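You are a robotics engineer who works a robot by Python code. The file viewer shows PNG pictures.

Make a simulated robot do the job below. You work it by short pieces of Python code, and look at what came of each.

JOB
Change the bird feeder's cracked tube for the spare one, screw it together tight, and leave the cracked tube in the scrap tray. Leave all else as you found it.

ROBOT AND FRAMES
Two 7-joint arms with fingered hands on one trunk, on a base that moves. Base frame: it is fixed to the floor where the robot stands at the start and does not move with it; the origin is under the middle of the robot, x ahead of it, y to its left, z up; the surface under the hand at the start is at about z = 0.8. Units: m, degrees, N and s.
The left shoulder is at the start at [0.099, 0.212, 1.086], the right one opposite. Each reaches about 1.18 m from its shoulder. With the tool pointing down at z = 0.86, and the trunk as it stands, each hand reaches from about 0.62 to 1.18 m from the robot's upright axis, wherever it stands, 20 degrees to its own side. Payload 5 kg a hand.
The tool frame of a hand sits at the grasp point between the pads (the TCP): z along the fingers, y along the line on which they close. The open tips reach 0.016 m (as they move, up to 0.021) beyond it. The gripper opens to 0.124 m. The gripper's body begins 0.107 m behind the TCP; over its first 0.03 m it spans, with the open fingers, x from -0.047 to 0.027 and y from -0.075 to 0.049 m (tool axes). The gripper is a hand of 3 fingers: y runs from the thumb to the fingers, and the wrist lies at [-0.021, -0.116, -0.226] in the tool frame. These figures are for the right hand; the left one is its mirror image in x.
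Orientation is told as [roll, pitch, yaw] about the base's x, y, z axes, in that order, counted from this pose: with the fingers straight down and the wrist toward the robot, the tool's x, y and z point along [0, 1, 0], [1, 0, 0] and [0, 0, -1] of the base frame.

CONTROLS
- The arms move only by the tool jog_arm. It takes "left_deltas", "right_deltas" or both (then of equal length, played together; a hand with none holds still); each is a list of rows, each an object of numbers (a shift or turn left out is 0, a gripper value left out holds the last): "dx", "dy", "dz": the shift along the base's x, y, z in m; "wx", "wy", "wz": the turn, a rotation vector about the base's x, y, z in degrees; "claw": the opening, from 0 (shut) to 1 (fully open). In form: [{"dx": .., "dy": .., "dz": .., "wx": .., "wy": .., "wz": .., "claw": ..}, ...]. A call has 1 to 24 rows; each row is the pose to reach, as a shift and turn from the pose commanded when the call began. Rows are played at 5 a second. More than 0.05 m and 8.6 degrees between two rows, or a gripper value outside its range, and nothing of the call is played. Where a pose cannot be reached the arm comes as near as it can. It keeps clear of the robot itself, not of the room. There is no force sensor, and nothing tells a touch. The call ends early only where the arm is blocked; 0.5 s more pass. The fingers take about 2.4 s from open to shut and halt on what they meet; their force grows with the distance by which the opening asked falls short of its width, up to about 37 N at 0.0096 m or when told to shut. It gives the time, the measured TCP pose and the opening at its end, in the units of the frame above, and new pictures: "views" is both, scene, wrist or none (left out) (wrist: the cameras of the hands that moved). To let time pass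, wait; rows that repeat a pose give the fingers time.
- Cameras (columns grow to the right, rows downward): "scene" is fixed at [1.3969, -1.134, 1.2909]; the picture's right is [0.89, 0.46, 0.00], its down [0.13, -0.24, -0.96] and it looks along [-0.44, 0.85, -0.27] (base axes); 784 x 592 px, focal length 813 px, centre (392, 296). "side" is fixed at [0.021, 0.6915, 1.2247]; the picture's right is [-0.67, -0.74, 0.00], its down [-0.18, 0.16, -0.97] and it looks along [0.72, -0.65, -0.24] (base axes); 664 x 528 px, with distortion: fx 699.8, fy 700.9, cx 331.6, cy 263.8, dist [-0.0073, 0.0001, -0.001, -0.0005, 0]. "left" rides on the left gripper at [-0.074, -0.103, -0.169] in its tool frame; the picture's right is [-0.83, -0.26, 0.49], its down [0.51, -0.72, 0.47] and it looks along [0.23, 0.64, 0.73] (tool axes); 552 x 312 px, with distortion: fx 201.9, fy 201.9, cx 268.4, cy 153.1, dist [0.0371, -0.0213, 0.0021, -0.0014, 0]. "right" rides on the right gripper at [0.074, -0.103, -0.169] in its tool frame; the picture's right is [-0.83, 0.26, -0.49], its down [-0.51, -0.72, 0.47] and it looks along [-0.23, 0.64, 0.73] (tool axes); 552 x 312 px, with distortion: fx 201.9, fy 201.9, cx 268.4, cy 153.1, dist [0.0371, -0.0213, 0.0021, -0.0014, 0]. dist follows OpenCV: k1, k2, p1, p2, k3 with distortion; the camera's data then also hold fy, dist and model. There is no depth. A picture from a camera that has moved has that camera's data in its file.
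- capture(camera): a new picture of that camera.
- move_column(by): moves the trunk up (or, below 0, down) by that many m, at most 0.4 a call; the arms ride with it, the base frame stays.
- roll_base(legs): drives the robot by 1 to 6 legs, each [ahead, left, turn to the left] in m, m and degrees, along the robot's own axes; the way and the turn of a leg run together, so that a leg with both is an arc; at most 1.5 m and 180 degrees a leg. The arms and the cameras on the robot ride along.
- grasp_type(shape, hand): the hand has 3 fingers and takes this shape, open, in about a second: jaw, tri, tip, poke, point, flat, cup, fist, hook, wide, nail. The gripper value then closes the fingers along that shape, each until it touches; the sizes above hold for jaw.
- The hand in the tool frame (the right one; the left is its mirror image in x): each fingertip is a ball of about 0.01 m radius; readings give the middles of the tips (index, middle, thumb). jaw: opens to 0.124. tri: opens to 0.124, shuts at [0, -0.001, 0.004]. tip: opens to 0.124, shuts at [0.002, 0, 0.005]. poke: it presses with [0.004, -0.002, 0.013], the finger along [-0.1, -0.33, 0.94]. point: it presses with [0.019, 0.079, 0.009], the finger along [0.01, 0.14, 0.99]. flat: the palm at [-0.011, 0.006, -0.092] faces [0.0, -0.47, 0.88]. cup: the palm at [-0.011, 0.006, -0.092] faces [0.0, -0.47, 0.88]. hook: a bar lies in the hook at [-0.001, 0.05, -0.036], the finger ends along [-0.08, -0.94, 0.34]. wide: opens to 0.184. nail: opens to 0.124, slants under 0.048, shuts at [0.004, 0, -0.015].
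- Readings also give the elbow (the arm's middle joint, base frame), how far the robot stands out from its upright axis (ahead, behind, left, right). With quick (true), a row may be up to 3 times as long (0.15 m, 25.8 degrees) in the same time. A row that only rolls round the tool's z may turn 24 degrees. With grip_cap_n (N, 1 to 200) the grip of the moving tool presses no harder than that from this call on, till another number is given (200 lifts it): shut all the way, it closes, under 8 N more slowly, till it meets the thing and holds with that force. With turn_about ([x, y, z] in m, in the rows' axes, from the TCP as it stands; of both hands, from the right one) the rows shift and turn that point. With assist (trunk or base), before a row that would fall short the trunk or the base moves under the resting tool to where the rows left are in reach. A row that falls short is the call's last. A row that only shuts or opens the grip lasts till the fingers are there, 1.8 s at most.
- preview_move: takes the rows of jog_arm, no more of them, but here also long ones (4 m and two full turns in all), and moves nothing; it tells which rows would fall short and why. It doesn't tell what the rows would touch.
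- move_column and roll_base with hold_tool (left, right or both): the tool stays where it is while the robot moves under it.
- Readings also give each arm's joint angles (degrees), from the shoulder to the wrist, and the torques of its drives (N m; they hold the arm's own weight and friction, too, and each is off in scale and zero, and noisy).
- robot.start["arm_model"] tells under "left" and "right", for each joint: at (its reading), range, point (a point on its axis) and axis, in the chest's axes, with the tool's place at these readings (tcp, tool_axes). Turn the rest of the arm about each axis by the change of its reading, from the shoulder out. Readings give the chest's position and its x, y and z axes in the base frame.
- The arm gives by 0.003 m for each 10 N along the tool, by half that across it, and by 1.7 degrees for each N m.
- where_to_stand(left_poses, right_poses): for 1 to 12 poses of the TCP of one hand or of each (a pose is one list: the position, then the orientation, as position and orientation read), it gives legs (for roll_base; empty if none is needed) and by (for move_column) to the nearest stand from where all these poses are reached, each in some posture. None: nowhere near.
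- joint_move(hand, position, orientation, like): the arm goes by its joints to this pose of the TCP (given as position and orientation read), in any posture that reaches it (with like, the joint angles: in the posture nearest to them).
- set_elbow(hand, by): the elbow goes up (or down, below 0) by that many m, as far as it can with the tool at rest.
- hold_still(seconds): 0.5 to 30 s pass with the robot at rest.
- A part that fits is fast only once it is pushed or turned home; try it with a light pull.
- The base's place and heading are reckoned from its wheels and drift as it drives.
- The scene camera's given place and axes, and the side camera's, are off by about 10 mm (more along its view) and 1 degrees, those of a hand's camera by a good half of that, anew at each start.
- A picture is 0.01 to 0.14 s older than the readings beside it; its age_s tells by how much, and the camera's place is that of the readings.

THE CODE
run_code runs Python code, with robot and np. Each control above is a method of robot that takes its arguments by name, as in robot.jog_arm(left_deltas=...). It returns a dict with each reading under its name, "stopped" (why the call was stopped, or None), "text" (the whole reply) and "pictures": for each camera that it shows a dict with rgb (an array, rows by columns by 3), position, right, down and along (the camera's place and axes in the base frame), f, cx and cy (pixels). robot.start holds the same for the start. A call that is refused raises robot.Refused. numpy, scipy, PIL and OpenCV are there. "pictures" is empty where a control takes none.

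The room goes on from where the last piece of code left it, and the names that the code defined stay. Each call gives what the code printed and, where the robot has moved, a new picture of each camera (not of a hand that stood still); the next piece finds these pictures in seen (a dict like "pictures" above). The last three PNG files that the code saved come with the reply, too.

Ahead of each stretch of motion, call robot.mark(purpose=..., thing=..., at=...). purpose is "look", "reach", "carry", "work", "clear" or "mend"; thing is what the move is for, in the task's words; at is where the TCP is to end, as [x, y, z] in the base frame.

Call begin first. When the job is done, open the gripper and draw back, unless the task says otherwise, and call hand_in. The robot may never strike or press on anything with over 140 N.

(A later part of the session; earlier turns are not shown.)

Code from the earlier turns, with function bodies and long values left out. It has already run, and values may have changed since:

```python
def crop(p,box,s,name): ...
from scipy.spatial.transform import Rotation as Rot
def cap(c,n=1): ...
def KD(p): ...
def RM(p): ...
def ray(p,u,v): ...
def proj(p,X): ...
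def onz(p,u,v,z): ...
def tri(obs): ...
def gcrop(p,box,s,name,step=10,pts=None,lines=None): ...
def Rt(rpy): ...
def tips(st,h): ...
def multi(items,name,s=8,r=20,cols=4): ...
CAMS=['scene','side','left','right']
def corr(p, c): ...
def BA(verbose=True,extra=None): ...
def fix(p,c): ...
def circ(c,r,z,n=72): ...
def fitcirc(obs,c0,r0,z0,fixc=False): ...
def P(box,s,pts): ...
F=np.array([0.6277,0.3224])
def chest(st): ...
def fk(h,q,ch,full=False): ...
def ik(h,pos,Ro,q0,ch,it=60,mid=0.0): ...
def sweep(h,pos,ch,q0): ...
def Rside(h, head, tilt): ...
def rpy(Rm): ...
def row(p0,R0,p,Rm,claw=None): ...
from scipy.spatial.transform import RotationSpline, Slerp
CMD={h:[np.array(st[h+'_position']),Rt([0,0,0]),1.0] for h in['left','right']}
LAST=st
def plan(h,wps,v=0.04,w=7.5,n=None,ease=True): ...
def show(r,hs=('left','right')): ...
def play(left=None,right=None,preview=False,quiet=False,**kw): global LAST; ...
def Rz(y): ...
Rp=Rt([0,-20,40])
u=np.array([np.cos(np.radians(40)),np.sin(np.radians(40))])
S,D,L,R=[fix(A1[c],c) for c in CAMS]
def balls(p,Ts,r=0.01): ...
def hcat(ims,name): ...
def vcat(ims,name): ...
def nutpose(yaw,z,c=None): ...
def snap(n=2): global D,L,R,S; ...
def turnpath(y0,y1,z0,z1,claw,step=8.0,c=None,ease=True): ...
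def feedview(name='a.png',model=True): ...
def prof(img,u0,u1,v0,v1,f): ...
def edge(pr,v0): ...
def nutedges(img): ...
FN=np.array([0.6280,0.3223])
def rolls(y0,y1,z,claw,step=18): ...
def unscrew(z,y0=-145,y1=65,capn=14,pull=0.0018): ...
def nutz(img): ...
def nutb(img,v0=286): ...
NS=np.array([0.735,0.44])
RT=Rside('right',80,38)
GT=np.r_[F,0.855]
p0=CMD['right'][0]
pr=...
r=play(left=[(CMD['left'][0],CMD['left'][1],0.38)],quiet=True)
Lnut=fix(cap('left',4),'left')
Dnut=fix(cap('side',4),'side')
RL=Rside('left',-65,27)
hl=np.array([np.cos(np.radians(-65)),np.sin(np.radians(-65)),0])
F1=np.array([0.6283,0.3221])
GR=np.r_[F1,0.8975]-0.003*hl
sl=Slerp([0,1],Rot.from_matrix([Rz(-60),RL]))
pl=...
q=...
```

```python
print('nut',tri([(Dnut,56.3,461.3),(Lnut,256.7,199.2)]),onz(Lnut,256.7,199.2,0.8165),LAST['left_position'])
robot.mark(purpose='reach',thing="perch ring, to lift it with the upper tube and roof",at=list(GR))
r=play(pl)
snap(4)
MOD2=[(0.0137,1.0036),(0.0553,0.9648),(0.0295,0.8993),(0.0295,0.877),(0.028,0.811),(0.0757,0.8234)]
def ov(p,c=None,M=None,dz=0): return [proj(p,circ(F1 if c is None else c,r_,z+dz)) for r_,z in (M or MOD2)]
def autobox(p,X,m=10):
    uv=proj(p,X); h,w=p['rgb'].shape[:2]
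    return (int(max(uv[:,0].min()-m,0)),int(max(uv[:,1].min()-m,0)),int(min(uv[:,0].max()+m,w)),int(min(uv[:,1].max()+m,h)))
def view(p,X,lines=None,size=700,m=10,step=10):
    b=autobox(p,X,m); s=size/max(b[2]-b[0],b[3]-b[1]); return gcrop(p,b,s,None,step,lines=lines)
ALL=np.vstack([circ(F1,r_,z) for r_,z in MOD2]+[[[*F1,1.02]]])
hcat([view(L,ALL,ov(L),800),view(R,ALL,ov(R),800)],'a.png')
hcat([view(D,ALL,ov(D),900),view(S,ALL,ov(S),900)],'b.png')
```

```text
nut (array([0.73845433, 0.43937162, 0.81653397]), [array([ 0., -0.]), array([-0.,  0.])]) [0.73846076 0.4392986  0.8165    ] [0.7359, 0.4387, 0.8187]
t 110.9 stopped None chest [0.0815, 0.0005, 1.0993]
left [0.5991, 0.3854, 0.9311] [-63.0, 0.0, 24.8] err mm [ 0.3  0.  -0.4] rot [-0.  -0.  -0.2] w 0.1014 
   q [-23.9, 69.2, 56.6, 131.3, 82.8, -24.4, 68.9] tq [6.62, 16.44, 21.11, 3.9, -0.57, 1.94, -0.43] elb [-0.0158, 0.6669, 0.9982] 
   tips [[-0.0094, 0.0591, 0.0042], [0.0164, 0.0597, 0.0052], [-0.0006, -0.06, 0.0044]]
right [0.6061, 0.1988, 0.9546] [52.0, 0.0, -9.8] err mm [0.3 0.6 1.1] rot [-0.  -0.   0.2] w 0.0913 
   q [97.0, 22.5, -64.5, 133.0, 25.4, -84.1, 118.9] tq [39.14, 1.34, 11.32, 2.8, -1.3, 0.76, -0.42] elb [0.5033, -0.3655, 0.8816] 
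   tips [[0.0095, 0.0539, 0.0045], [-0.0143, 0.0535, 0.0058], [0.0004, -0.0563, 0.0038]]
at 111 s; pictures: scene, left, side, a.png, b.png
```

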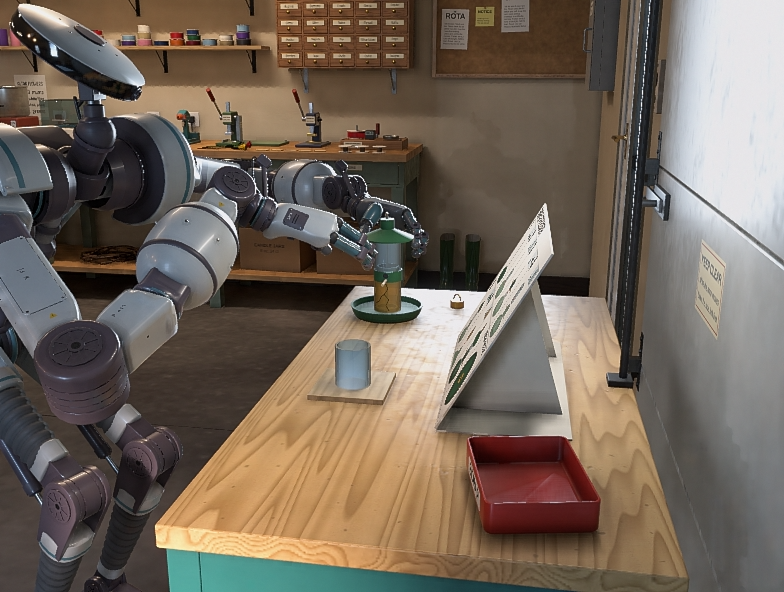

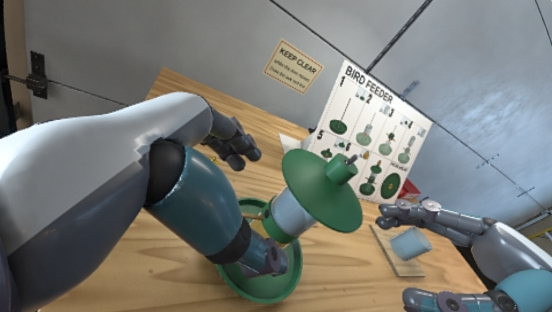

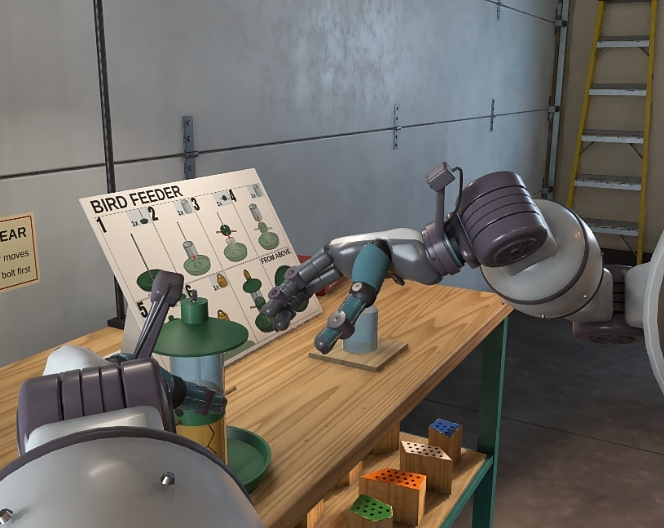

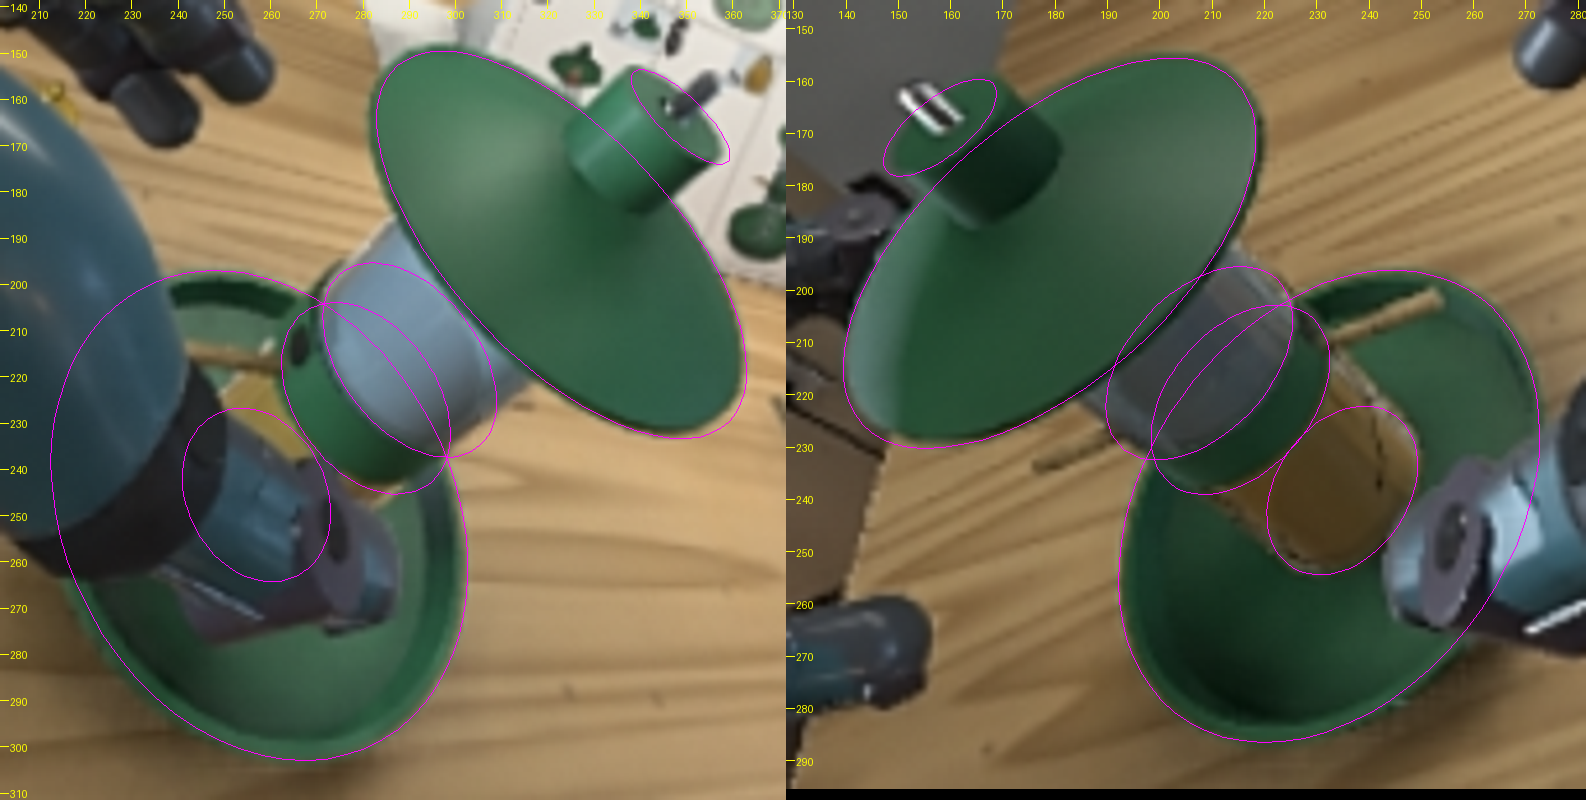

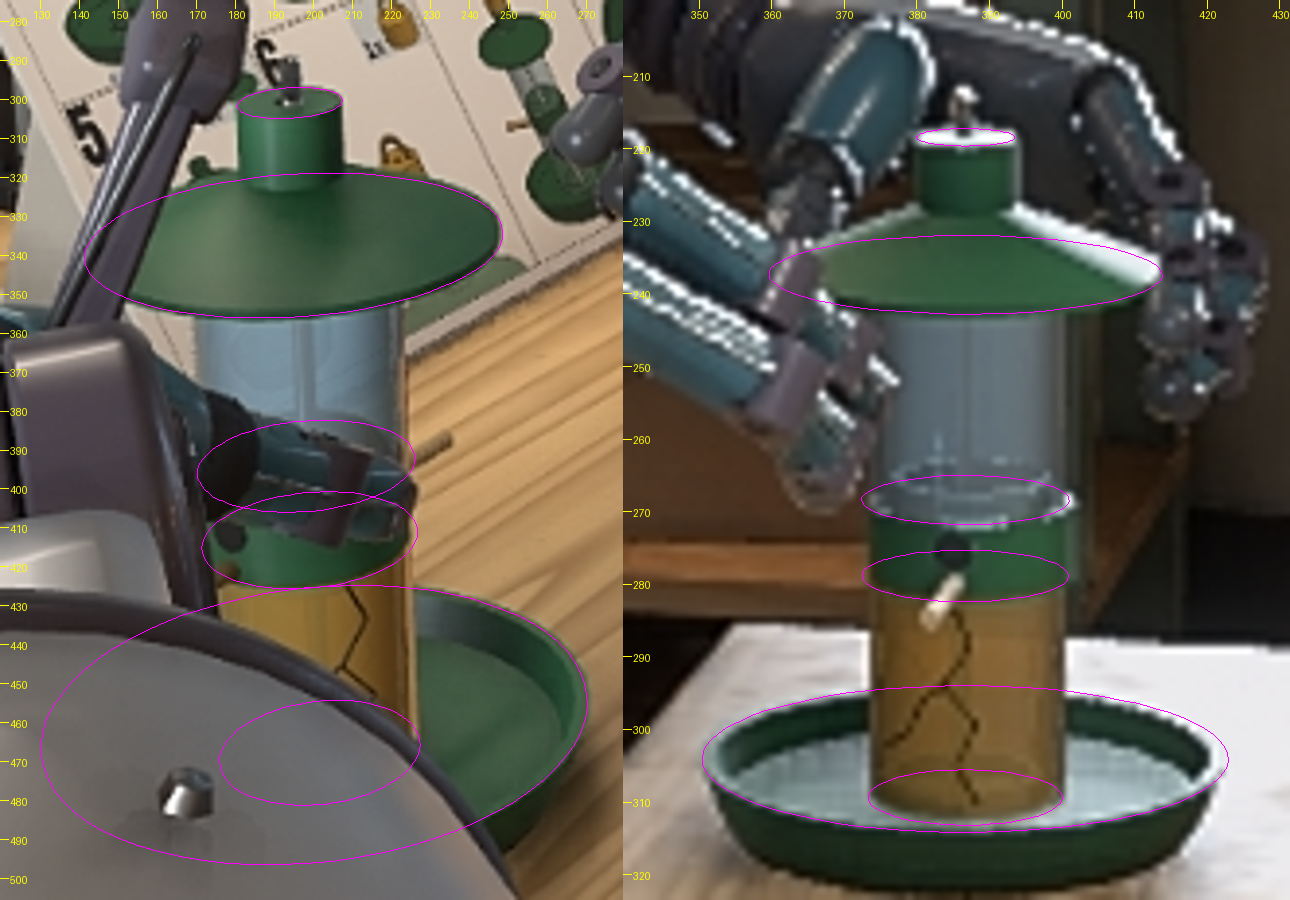

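```python
GR=np.r_[0.6286,0.3224,0.898]-0.003*hl
r=play(left=plan('left',[(GR,RL,0.66)],v=0.016),quiet=True)
snap(2); Lb=L;Rb=R
r=play(left=[(GR,RL,0.0)],grip_cap_n=12)
snap(4); Tt=tips(r,'left'); print(Tt.round(4), np.linalg.norm(Tt[:,:2]-F1,axis=1).round(4))
hcat([view(L,ALL,ov(L),800),view(R,ALL,ov(R),800)],'a.png')
hcat([view(D,ALL,ov(D),900),view(S,ALL,ov(S),900)],'b.png')
```

```text
t 114.9 stopped None chest [0.0833, -0.001, 1.0984]
left [0.6275, 0.3243, 0.8986] [-62.8, -0.1, 24.8] err mm [ 0.2 -0.8  0.6] rot [ 0.2 -0.  -0.2] w 0.0501 
   q [-15.3, 76.7, 40.9, 133.0, 52.5, -20.6, 98.4] tq [9.55, 19.46, 20.23, 5.22, -0.89, 2.19, -0.35] elb [0.0483, 0.6831, 1.0095] 
   tips [[-0.0087, 0.0325, 0.0061], [0.0142, 0.035, 0.0053], [-0.0001, -0.0378, 0.0042]]
right [0.6062, 0.1988, 0.9545] [52.0, 0.0, -9.8] err mm [0.4 0.6 1. ] rot [-0.  -0.   0.2] w 0.0913 
   q [97.2, 22.5, -64.4, 133.0, 25.5, -84.2, 118.9] tq [38.26, 2.45, 11.25, 1.32, -0.98, 0.68, -0.43] elb [0.502, -0.364, 0.8774] 
   tips [[0.0095, 0.0539, 0.0045], [-0.0143, 0.0535, 0.0058], [0.0004, -0.0563, 0.0038]]
[[0.6609 0.3294 0.9036]
 [0.6586 0.3406 0.8836]
 [0.5948 0.305  0.8967]] [0.0334 0.0355 0.0376]
at 115 s; pictures: scene, left, side, a.png, b.png
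```

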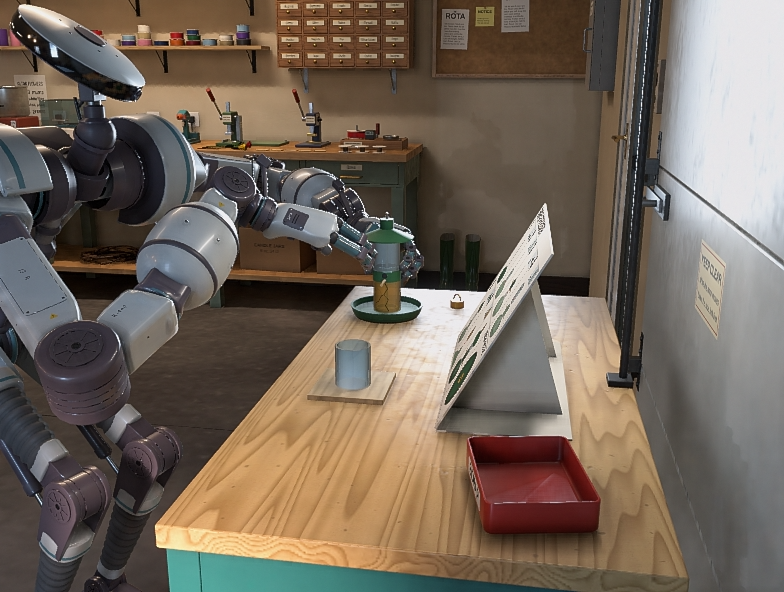

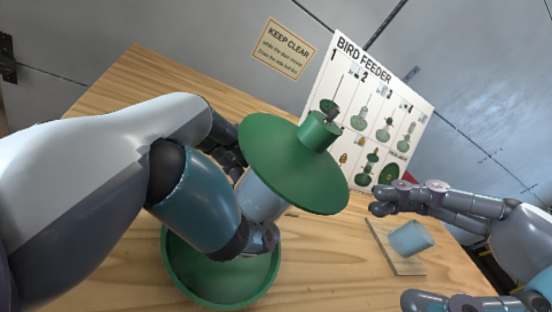

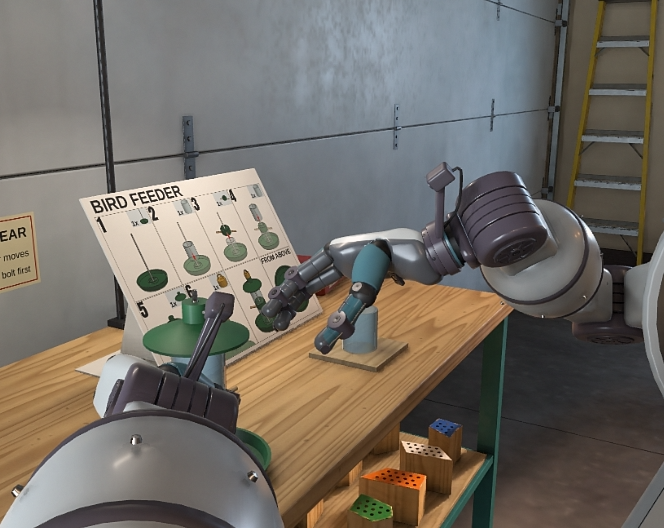

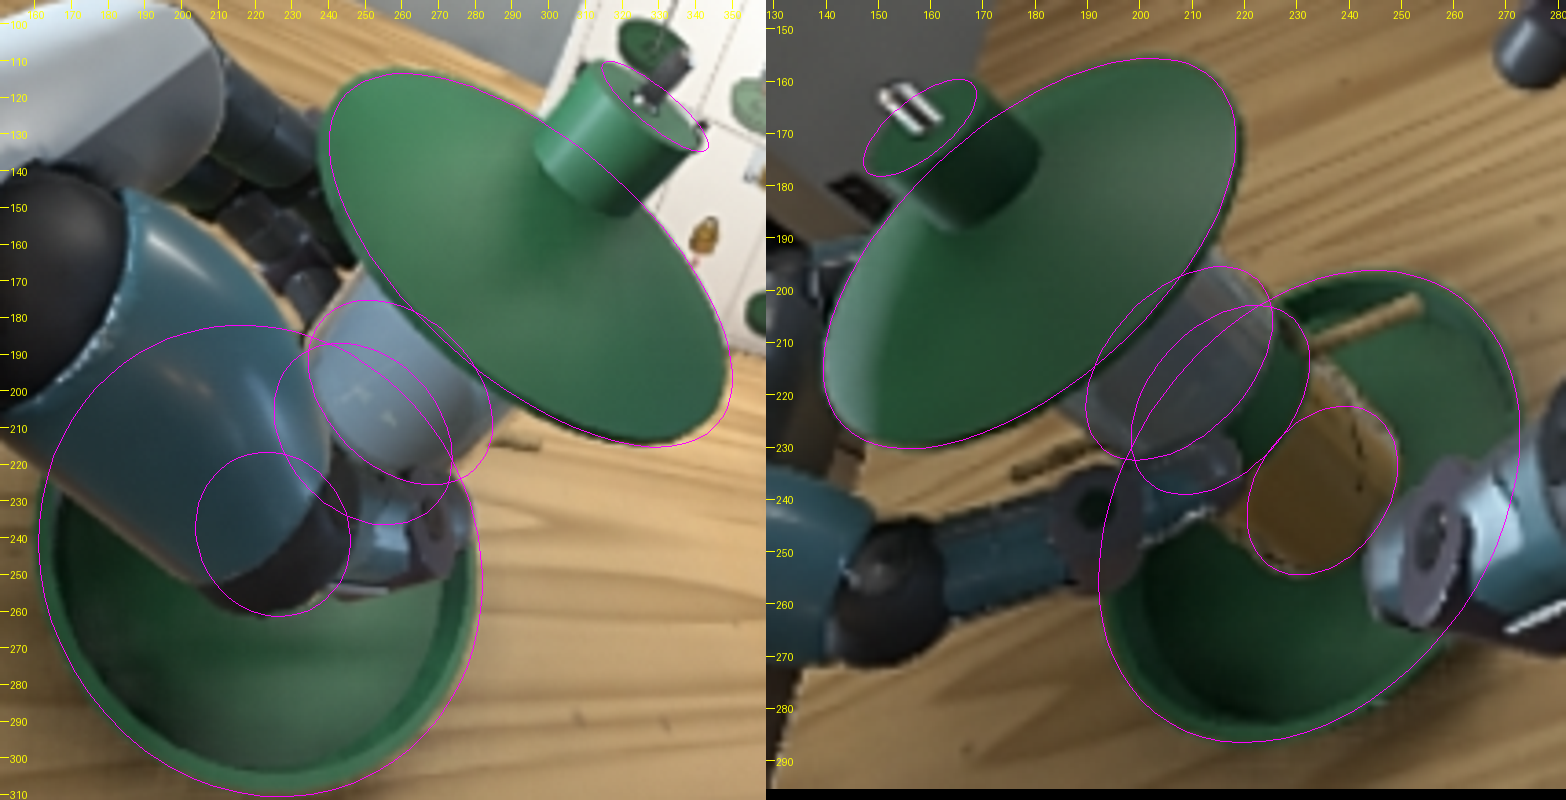

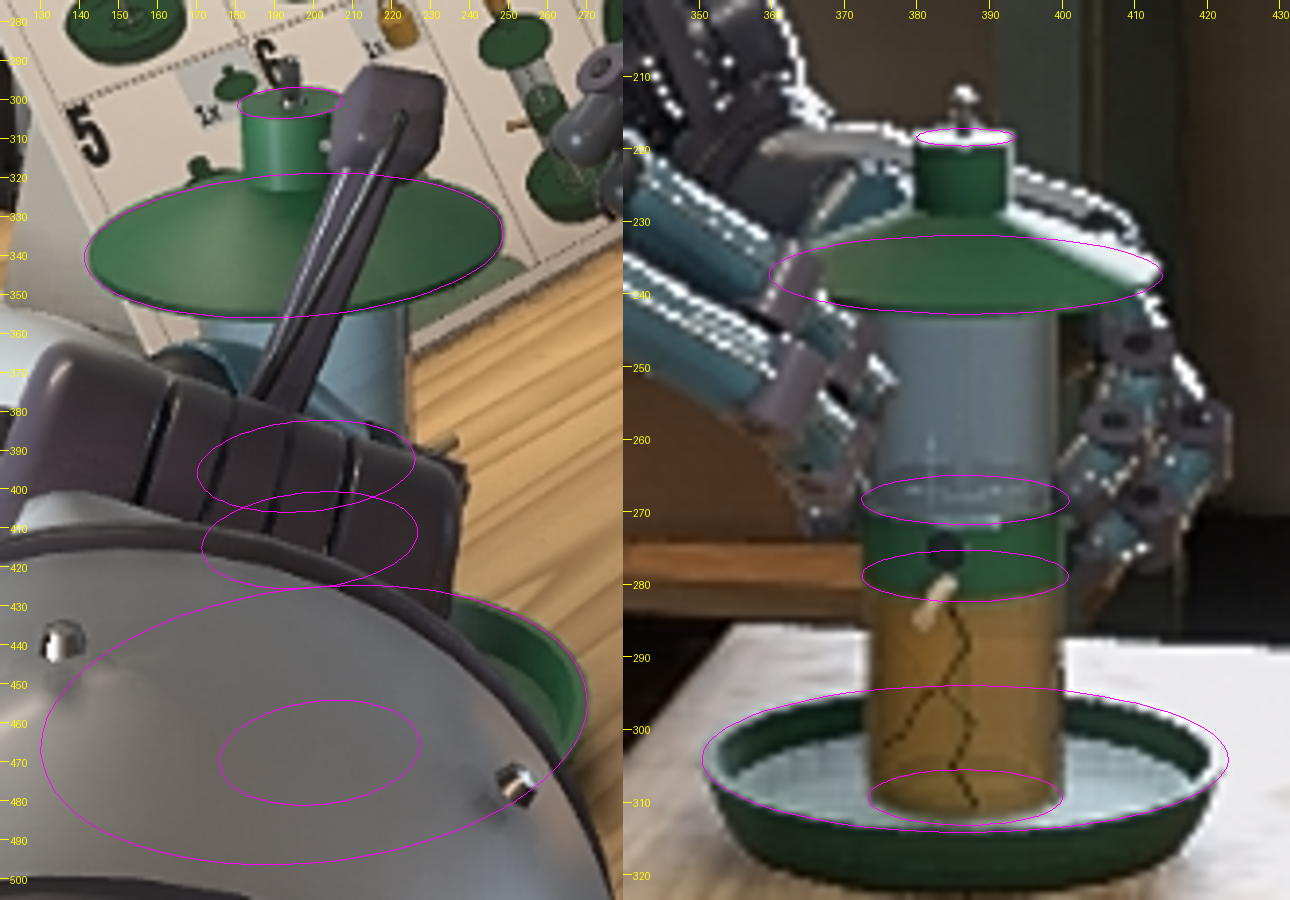

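```python
Lref=cap('left',8); Sref=cap('scene',8); Dref=cap('side',8); Rref=cap('right',8); stref=LAST
robot.mark(purpose='carry',thing="perch ring with upper tube and roof, up the rod",at=list(GR+[0,0,0.025]))
r=play(left=plan('left',[(GR+[0,0,0.025],RL,0.0)],v=0.006))
snap(4)
UP=MOD2[:4]; LO=MOD2[4:]+[(0.028,0.877)]
ALL2=np.vstack([ALL,[[*F1,1.05]]])
hcat([view(R,ALL2,ov(R,M=UP,dz=0.025)+ov(R,M=LO),800),view(S,ALL2,ov(S,M=UP,dz=0.025)+ov(S,M=LO),800)],'a.png')
hcat([gcrop(Lref,(220,95,360,260),5,None),gcrop(L,(220,95,360,260),5,None)],'b.png')
```

```text
t 116.7 stopped None chest [0.0834, -0.0009, 1.0984]
left [0.6279, 0.3251, 0.9233] [-62.8, -0.1, 24.8] err mm [ 0.6 -0.   0.3] rot [ 0.2 -0.  -0.2] w 0.05 
   q [-15.7, 76.6, 44.9, 133.7, 57.6, -23.1, 95.6] tq [10.91, 18.97, 21.9, 4.87, -0.84, 2.43, -0.49] elb [0.0463, 0.6836, 1.0132] 
   tips [[-0.0087, 0.0325, 0.0061], [0.0163, 0.0347, 0.0051], [-0.0001, -0.0378, 0.0042]]
right [0.6062, 0.1989, 0.9545] [52.0, 0.0, -9.8] err mm [0.4 0.7 1. ] rot [-0.  -0.   0.2] w 0.0913 
   q [97.2, 22.5, -64.4, 133.0, 25.5, -84.2, 118.9] tq [39.12, 0.61, 10.19, 1.89, -1.11, 0.65, -0.31] elb [0.502, -0.364, 0.8774] 
   tips [[0.0095, 0.0539, 0.0045], [-0.0143, 0.0535, 0.0058], [0.0004, -0.0563, 0.0038]]
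at 117 s; pictures: scene, left, side, a.png, b.png
```

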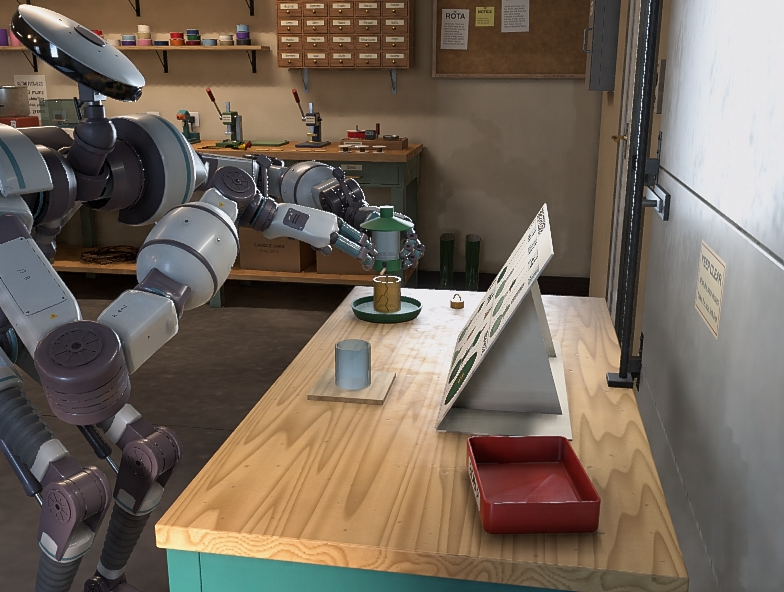

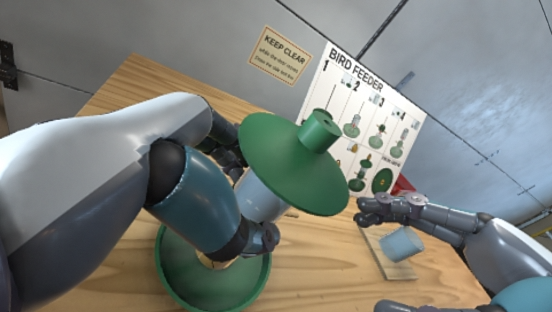

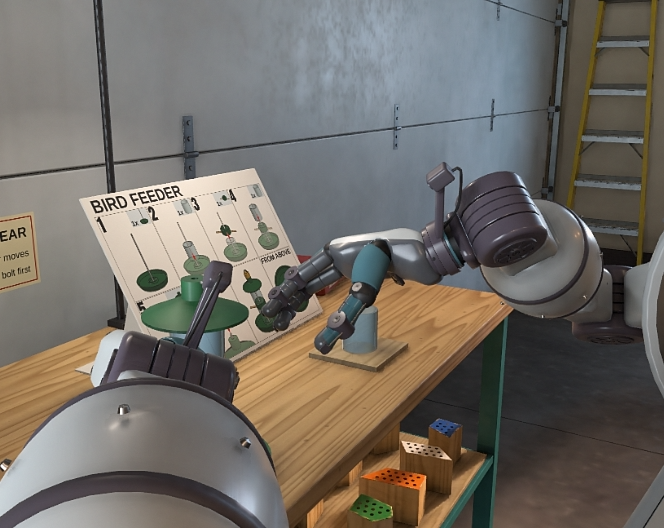

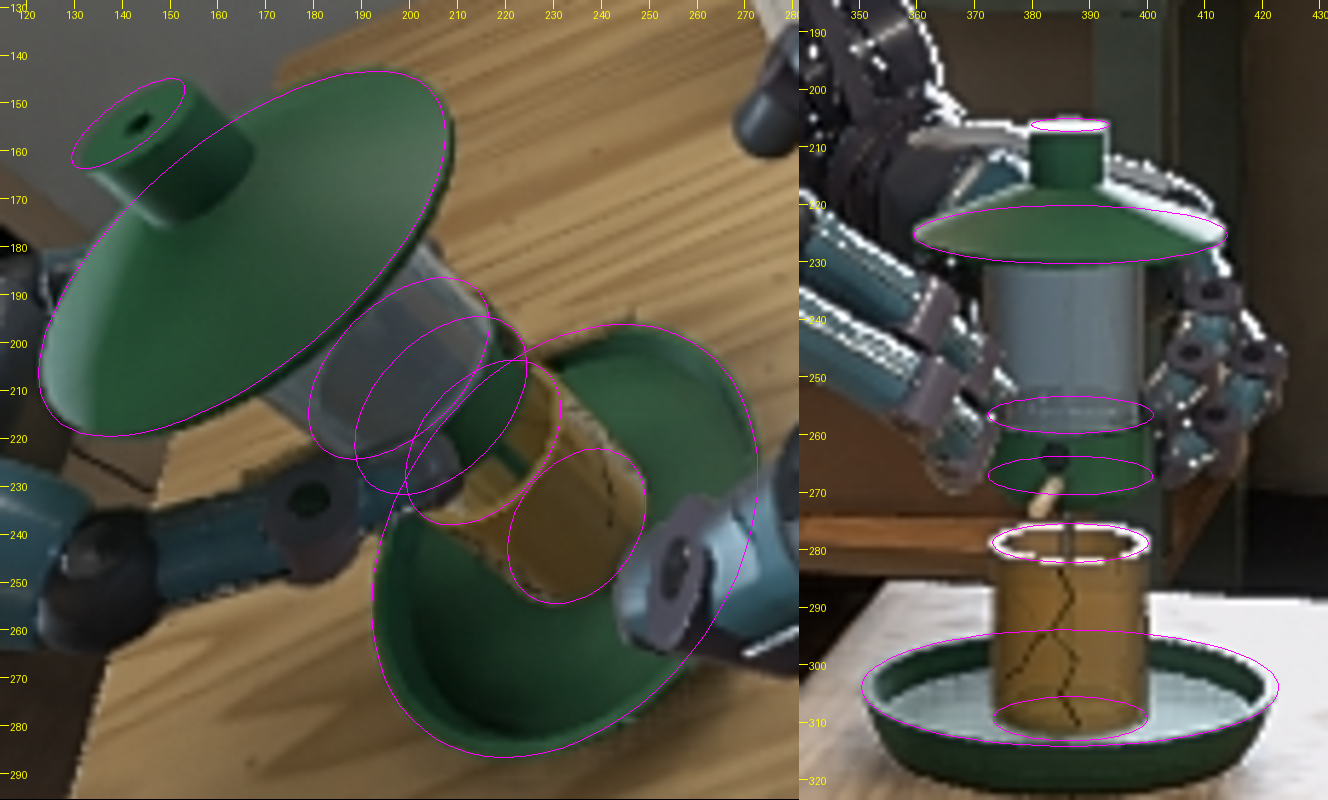

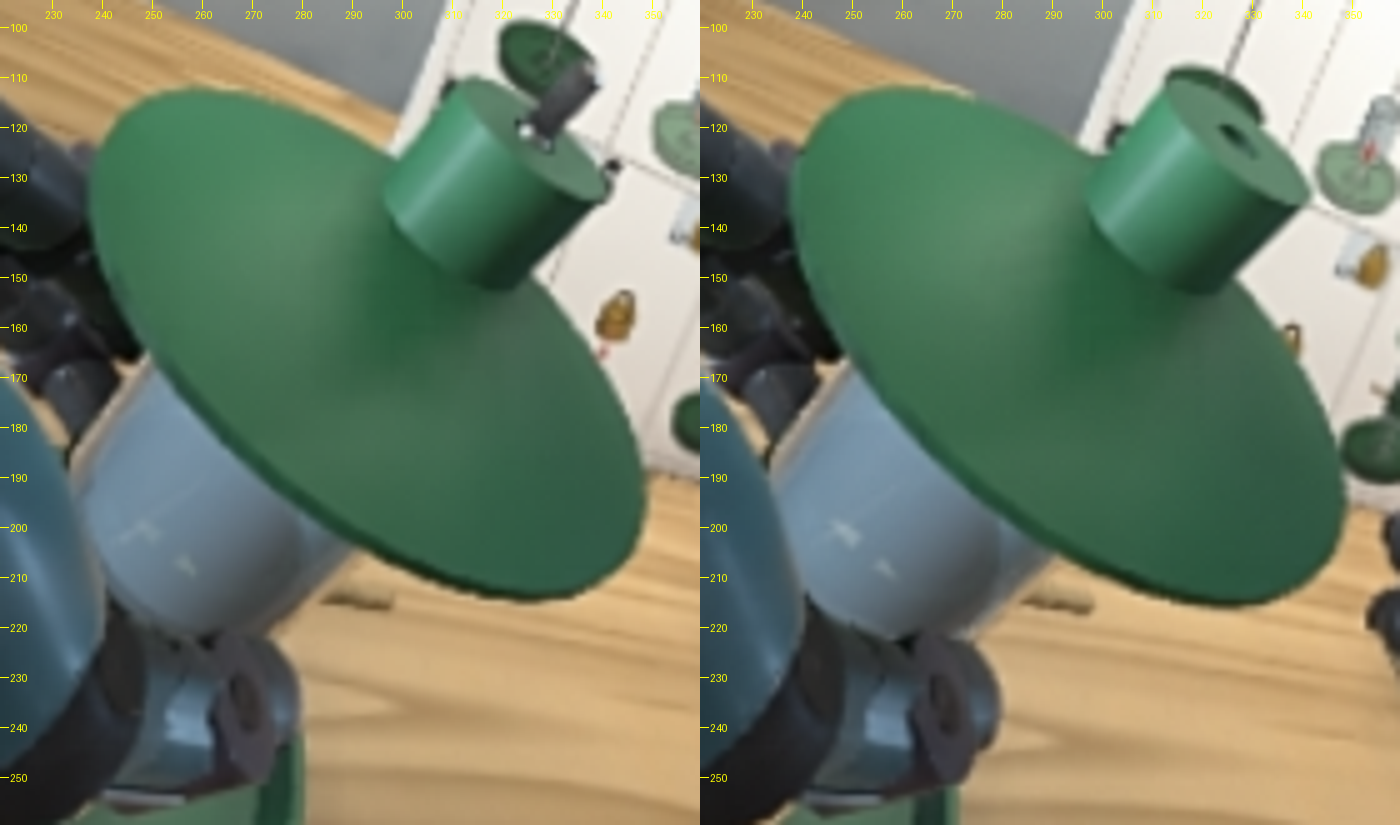

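```python
TOP=GR+[0,0,0.165]
robot.mark(purpose='carry',thing="perch ring with upper tube and roof, off the rod",at=list(TOP))
pl=plan('left',[(TOP,RL,0.0)],v=0.012)
play(pl,preview=True)
r=play(pl)
snap(6); Atop=dict(S=S,D=D,L=L,R=R); sttop=LAST
ALL3=np.vstack([circ(F1,r_,z+0.165) for r_,z in UP]+[[[*F1,0.98]]])
rod=lambda p,c=None:[proj(p,[[*(F1 if c is None else c),0.83],[*(F1 if c is None else c),1.016]])]
hcat([view(R,ALL3,ov(R,M=UP,dz=0.165)+rod(R),800),view(S,ALL3,ov(S,M=UP,dz=0.165)+rod(S),800)],'a.png')
hcat([gcrop(Lref,(220,95,360,260),5,None),gcrop(L,(220,95,360,260),5,None)],'b.png')
hcat([view(S,ALL,ov(S,M=LO),800),view(R,ALL,ov(R,M=LO),800)],'c.png')
```

```text
14 rows: every row is in reach
left fingertips at the last pose, as now bent (base frame): [[0.661, 0.331, 1.069], [0.658, 0.342, 1.047], [0.595, 0.306, 1.062]]
t 119.8 stopped None chest [0.0835, -0.0009, 1.098]
left [0.6286, 0.3254, 1.0633] [-62.8, -0.1, 24.7] err mm [1.3 0.3 0.3] rot [ 0.2 -0.  -0.3] w 0.0499 
   q [-9.7, 79.0, 59.9, 134.1, 77.3, -37.9, 90.1] tq [12.85, 21.91, 21.02, -0.45, -0.98, 2.46, -0.35] elb [0.0699, 0.6872, 1.0326] 
   tips [[-0.0087, 0.033, 0.0053], [0.0163, 0.0347, 0.0051], [-0.0001, -0.038, 0.0037]]
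right [0.6062, 0.1989, 0.9545] [52.0, 0.0, -9.8] err mm [0.4 0.7 1. ] rot [-0.  -0.   0.2] w 0.0913 
   q [97.2, 22.4, -64.4, 133.0, 25.5, -84.3, 118.9] tq [39.54, 1.45, 10.52, 3.03, -1.27, 0.76, -0.39] elb [0.502, -0.364, 0.8774] 
   tips [[0.0095, 0.0539, 0.0045], [-0.0143, 0.0535, 0.0058], [0.0004, -0.0563, 0.0038]]
at 120 s; pictures: scene, left, side, a.png, b.png, c.png
```

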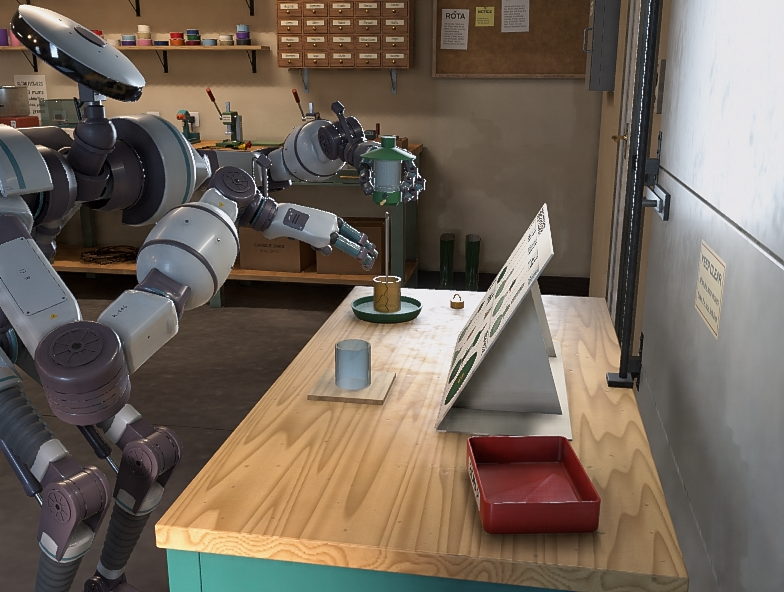

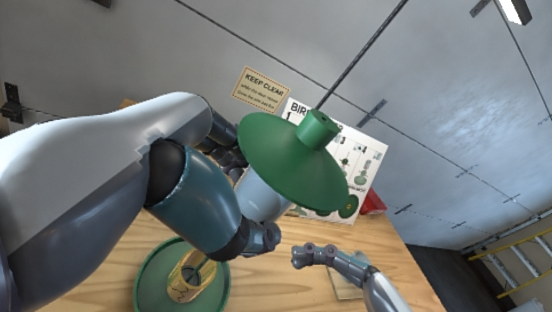

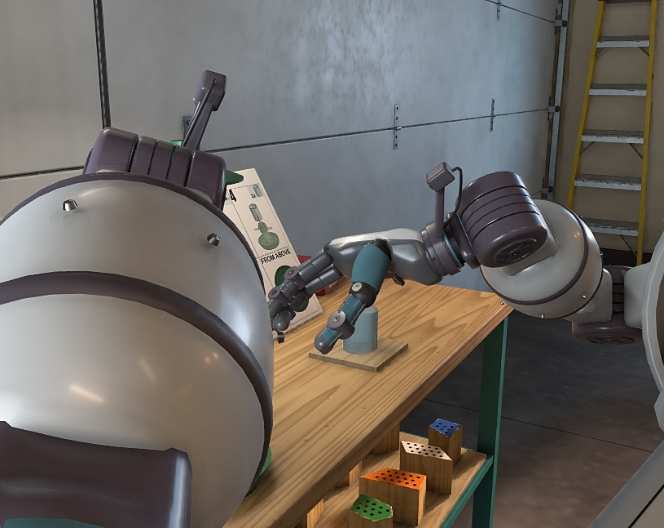

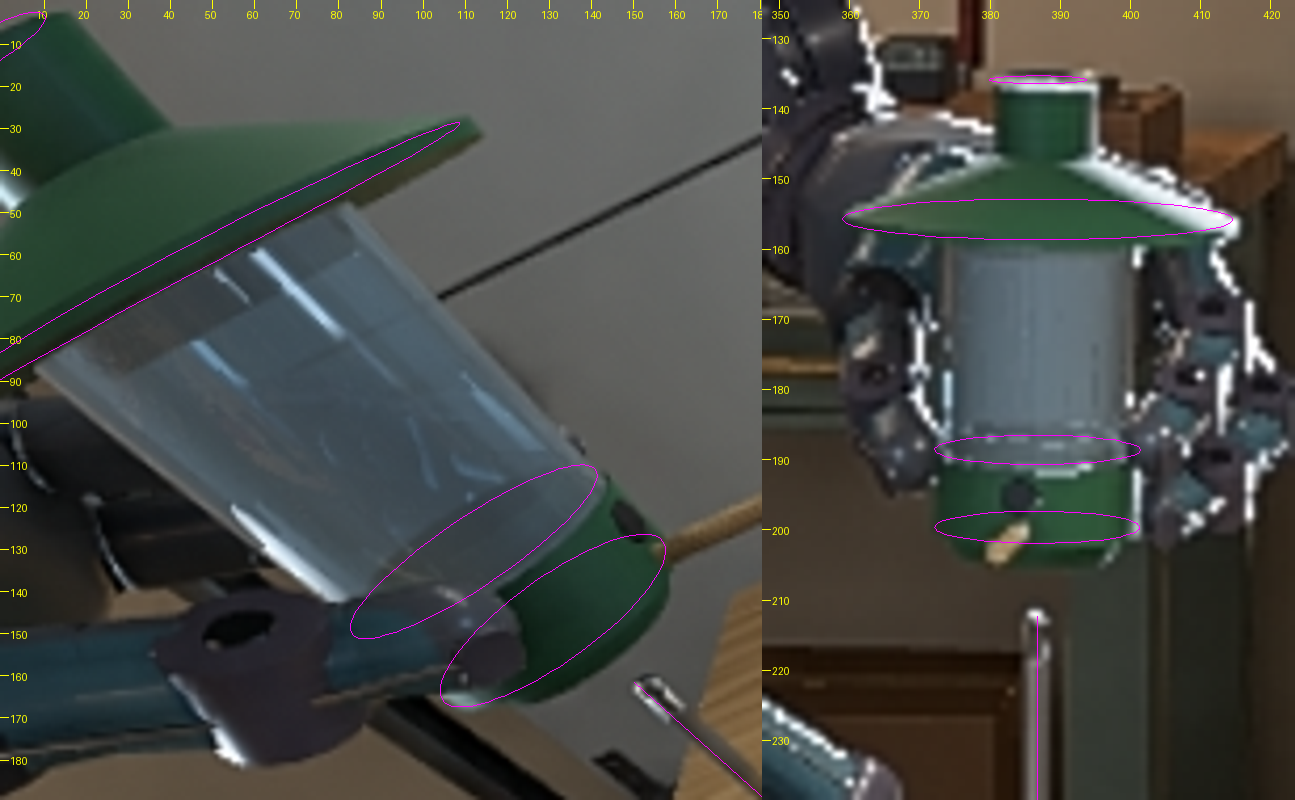

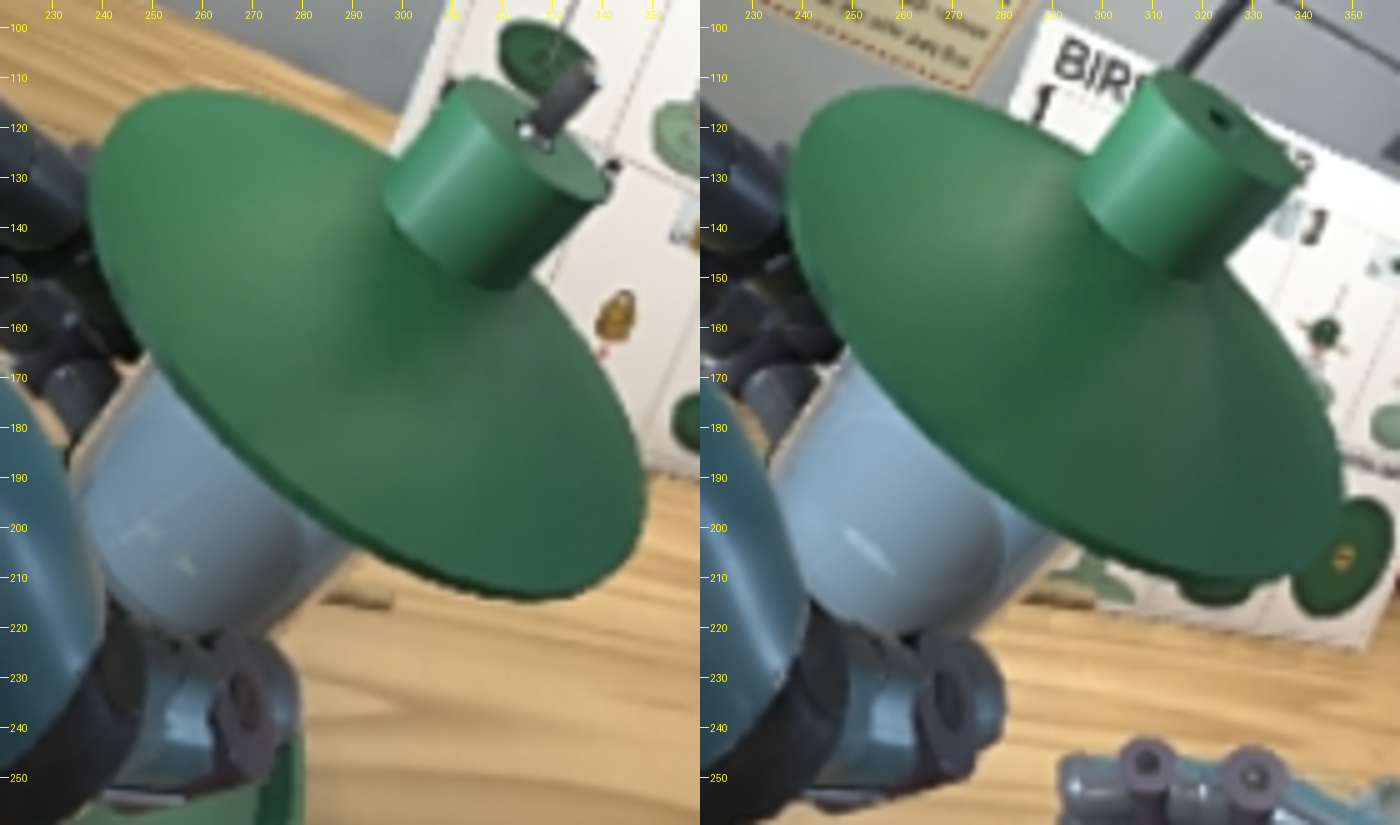

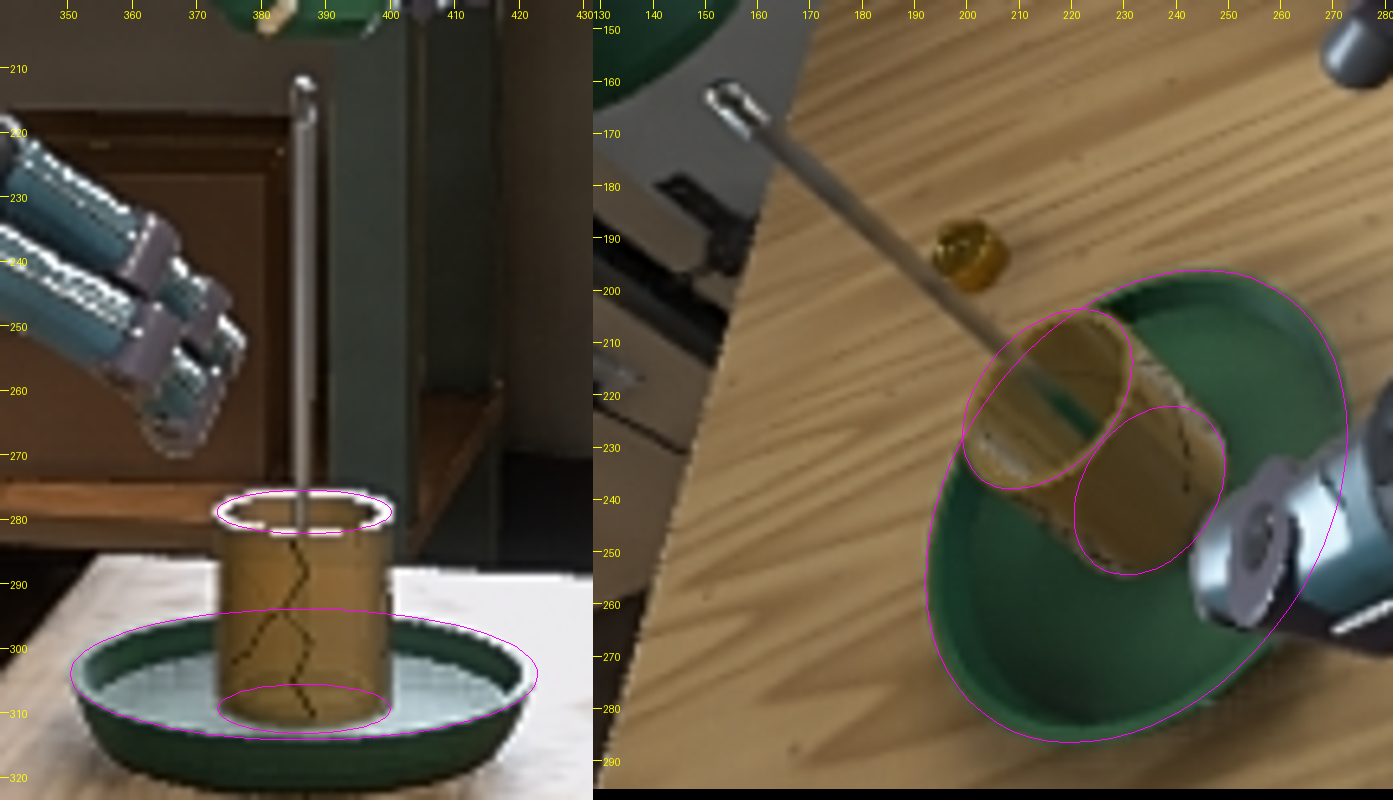

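```python
hr=np.array([np.cos(np.radians(80)),np.sin(np.radians(80)),0])
GT=np.r_[0.6285,0.3222,0.860]-0.003*hr
ASIDE=np.array([0.66,0.50,1.063])
robot.mark(purpose='reach',thing="cracked tube (the left hand holds the top parts aside)",at=list(GT))
pl=plan('left',[(ASIDE,RL,0.0)],v=0.014)
pr=plan('right',[(GT-0.05*RT[:,2],RT,0.72),(GT,RT,0.66)],v=0.014,n=len(pl))
play(pl,pr,preview=True)
r=play(pl,pr)
snap(4)
hcat([view(S,ALL,ov(S,M=LO),700),view(R,ALL,ov(R,M=LO),700)],'a.png')
hcat([gcrop(Atop['L'],(220,95,360,260),5,None),gcrop(L,(220,95,360,260),5,None)],'b.png')
```

```text
15 rows: every row is in reach
left fingertips at the last pose, as now bent (base frame): [[0.694, 0.506, 1.068], [0.691, 0.517, 1.047], [0.628, 0.48, 1.063]]
right fingertips at the last pose, as now bent (base frame): [[0.682, 0.319, 0.865], [0.68, 0.305, 0.846], [0.573, 0.332, 0.858]]
t 123.1 stopped None chest [0.0831, -0.0009, 1.0987]
left [0.6602, 0.5009, 1.0634] [-63.0, 0.0, 25.2] err mm [0.2 0.9 0.4] rot [ 0.  -0.   0.2] w 0.0497 
   q [-8.4, 75.2, 61.2, 113.1, 106.0, -42.1, 52.8] tq [13.76, 25.99, 23.4, 1.67, 0.02, 2.44, -0.43] elb [0.0456, 0.6806, 1.0111] 
   tips [[-0.0087, 0.033, 0.0053], [0.0163, 0.0347, 0.0051], [0.0001, -0.0383, 0.0042]]
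right [0.6279, 0.3187, 0.8598] [52.0, 0.0, -9.9] err mm [-0.1 -0.5 -0.2] rot [ 0.  -0.   0.1] w 0.0807 
   q [92.8, 10.6, -73.8, 118.0, 12.4, -77.9, 120.8] tq [40.13, -3.71, 12.66, 7.25, -1.43, 0.79, -0.36] elb [0.503, -0.2643, 0.835] 
   tips [[0.0097, 0.0511, 0.0049], [-0.015, 0.0505, 0.0056], [0.0, -0.0523, 0.0034]]
at 123 s; pictures: scene, right, left, side, a.png, b.png
```

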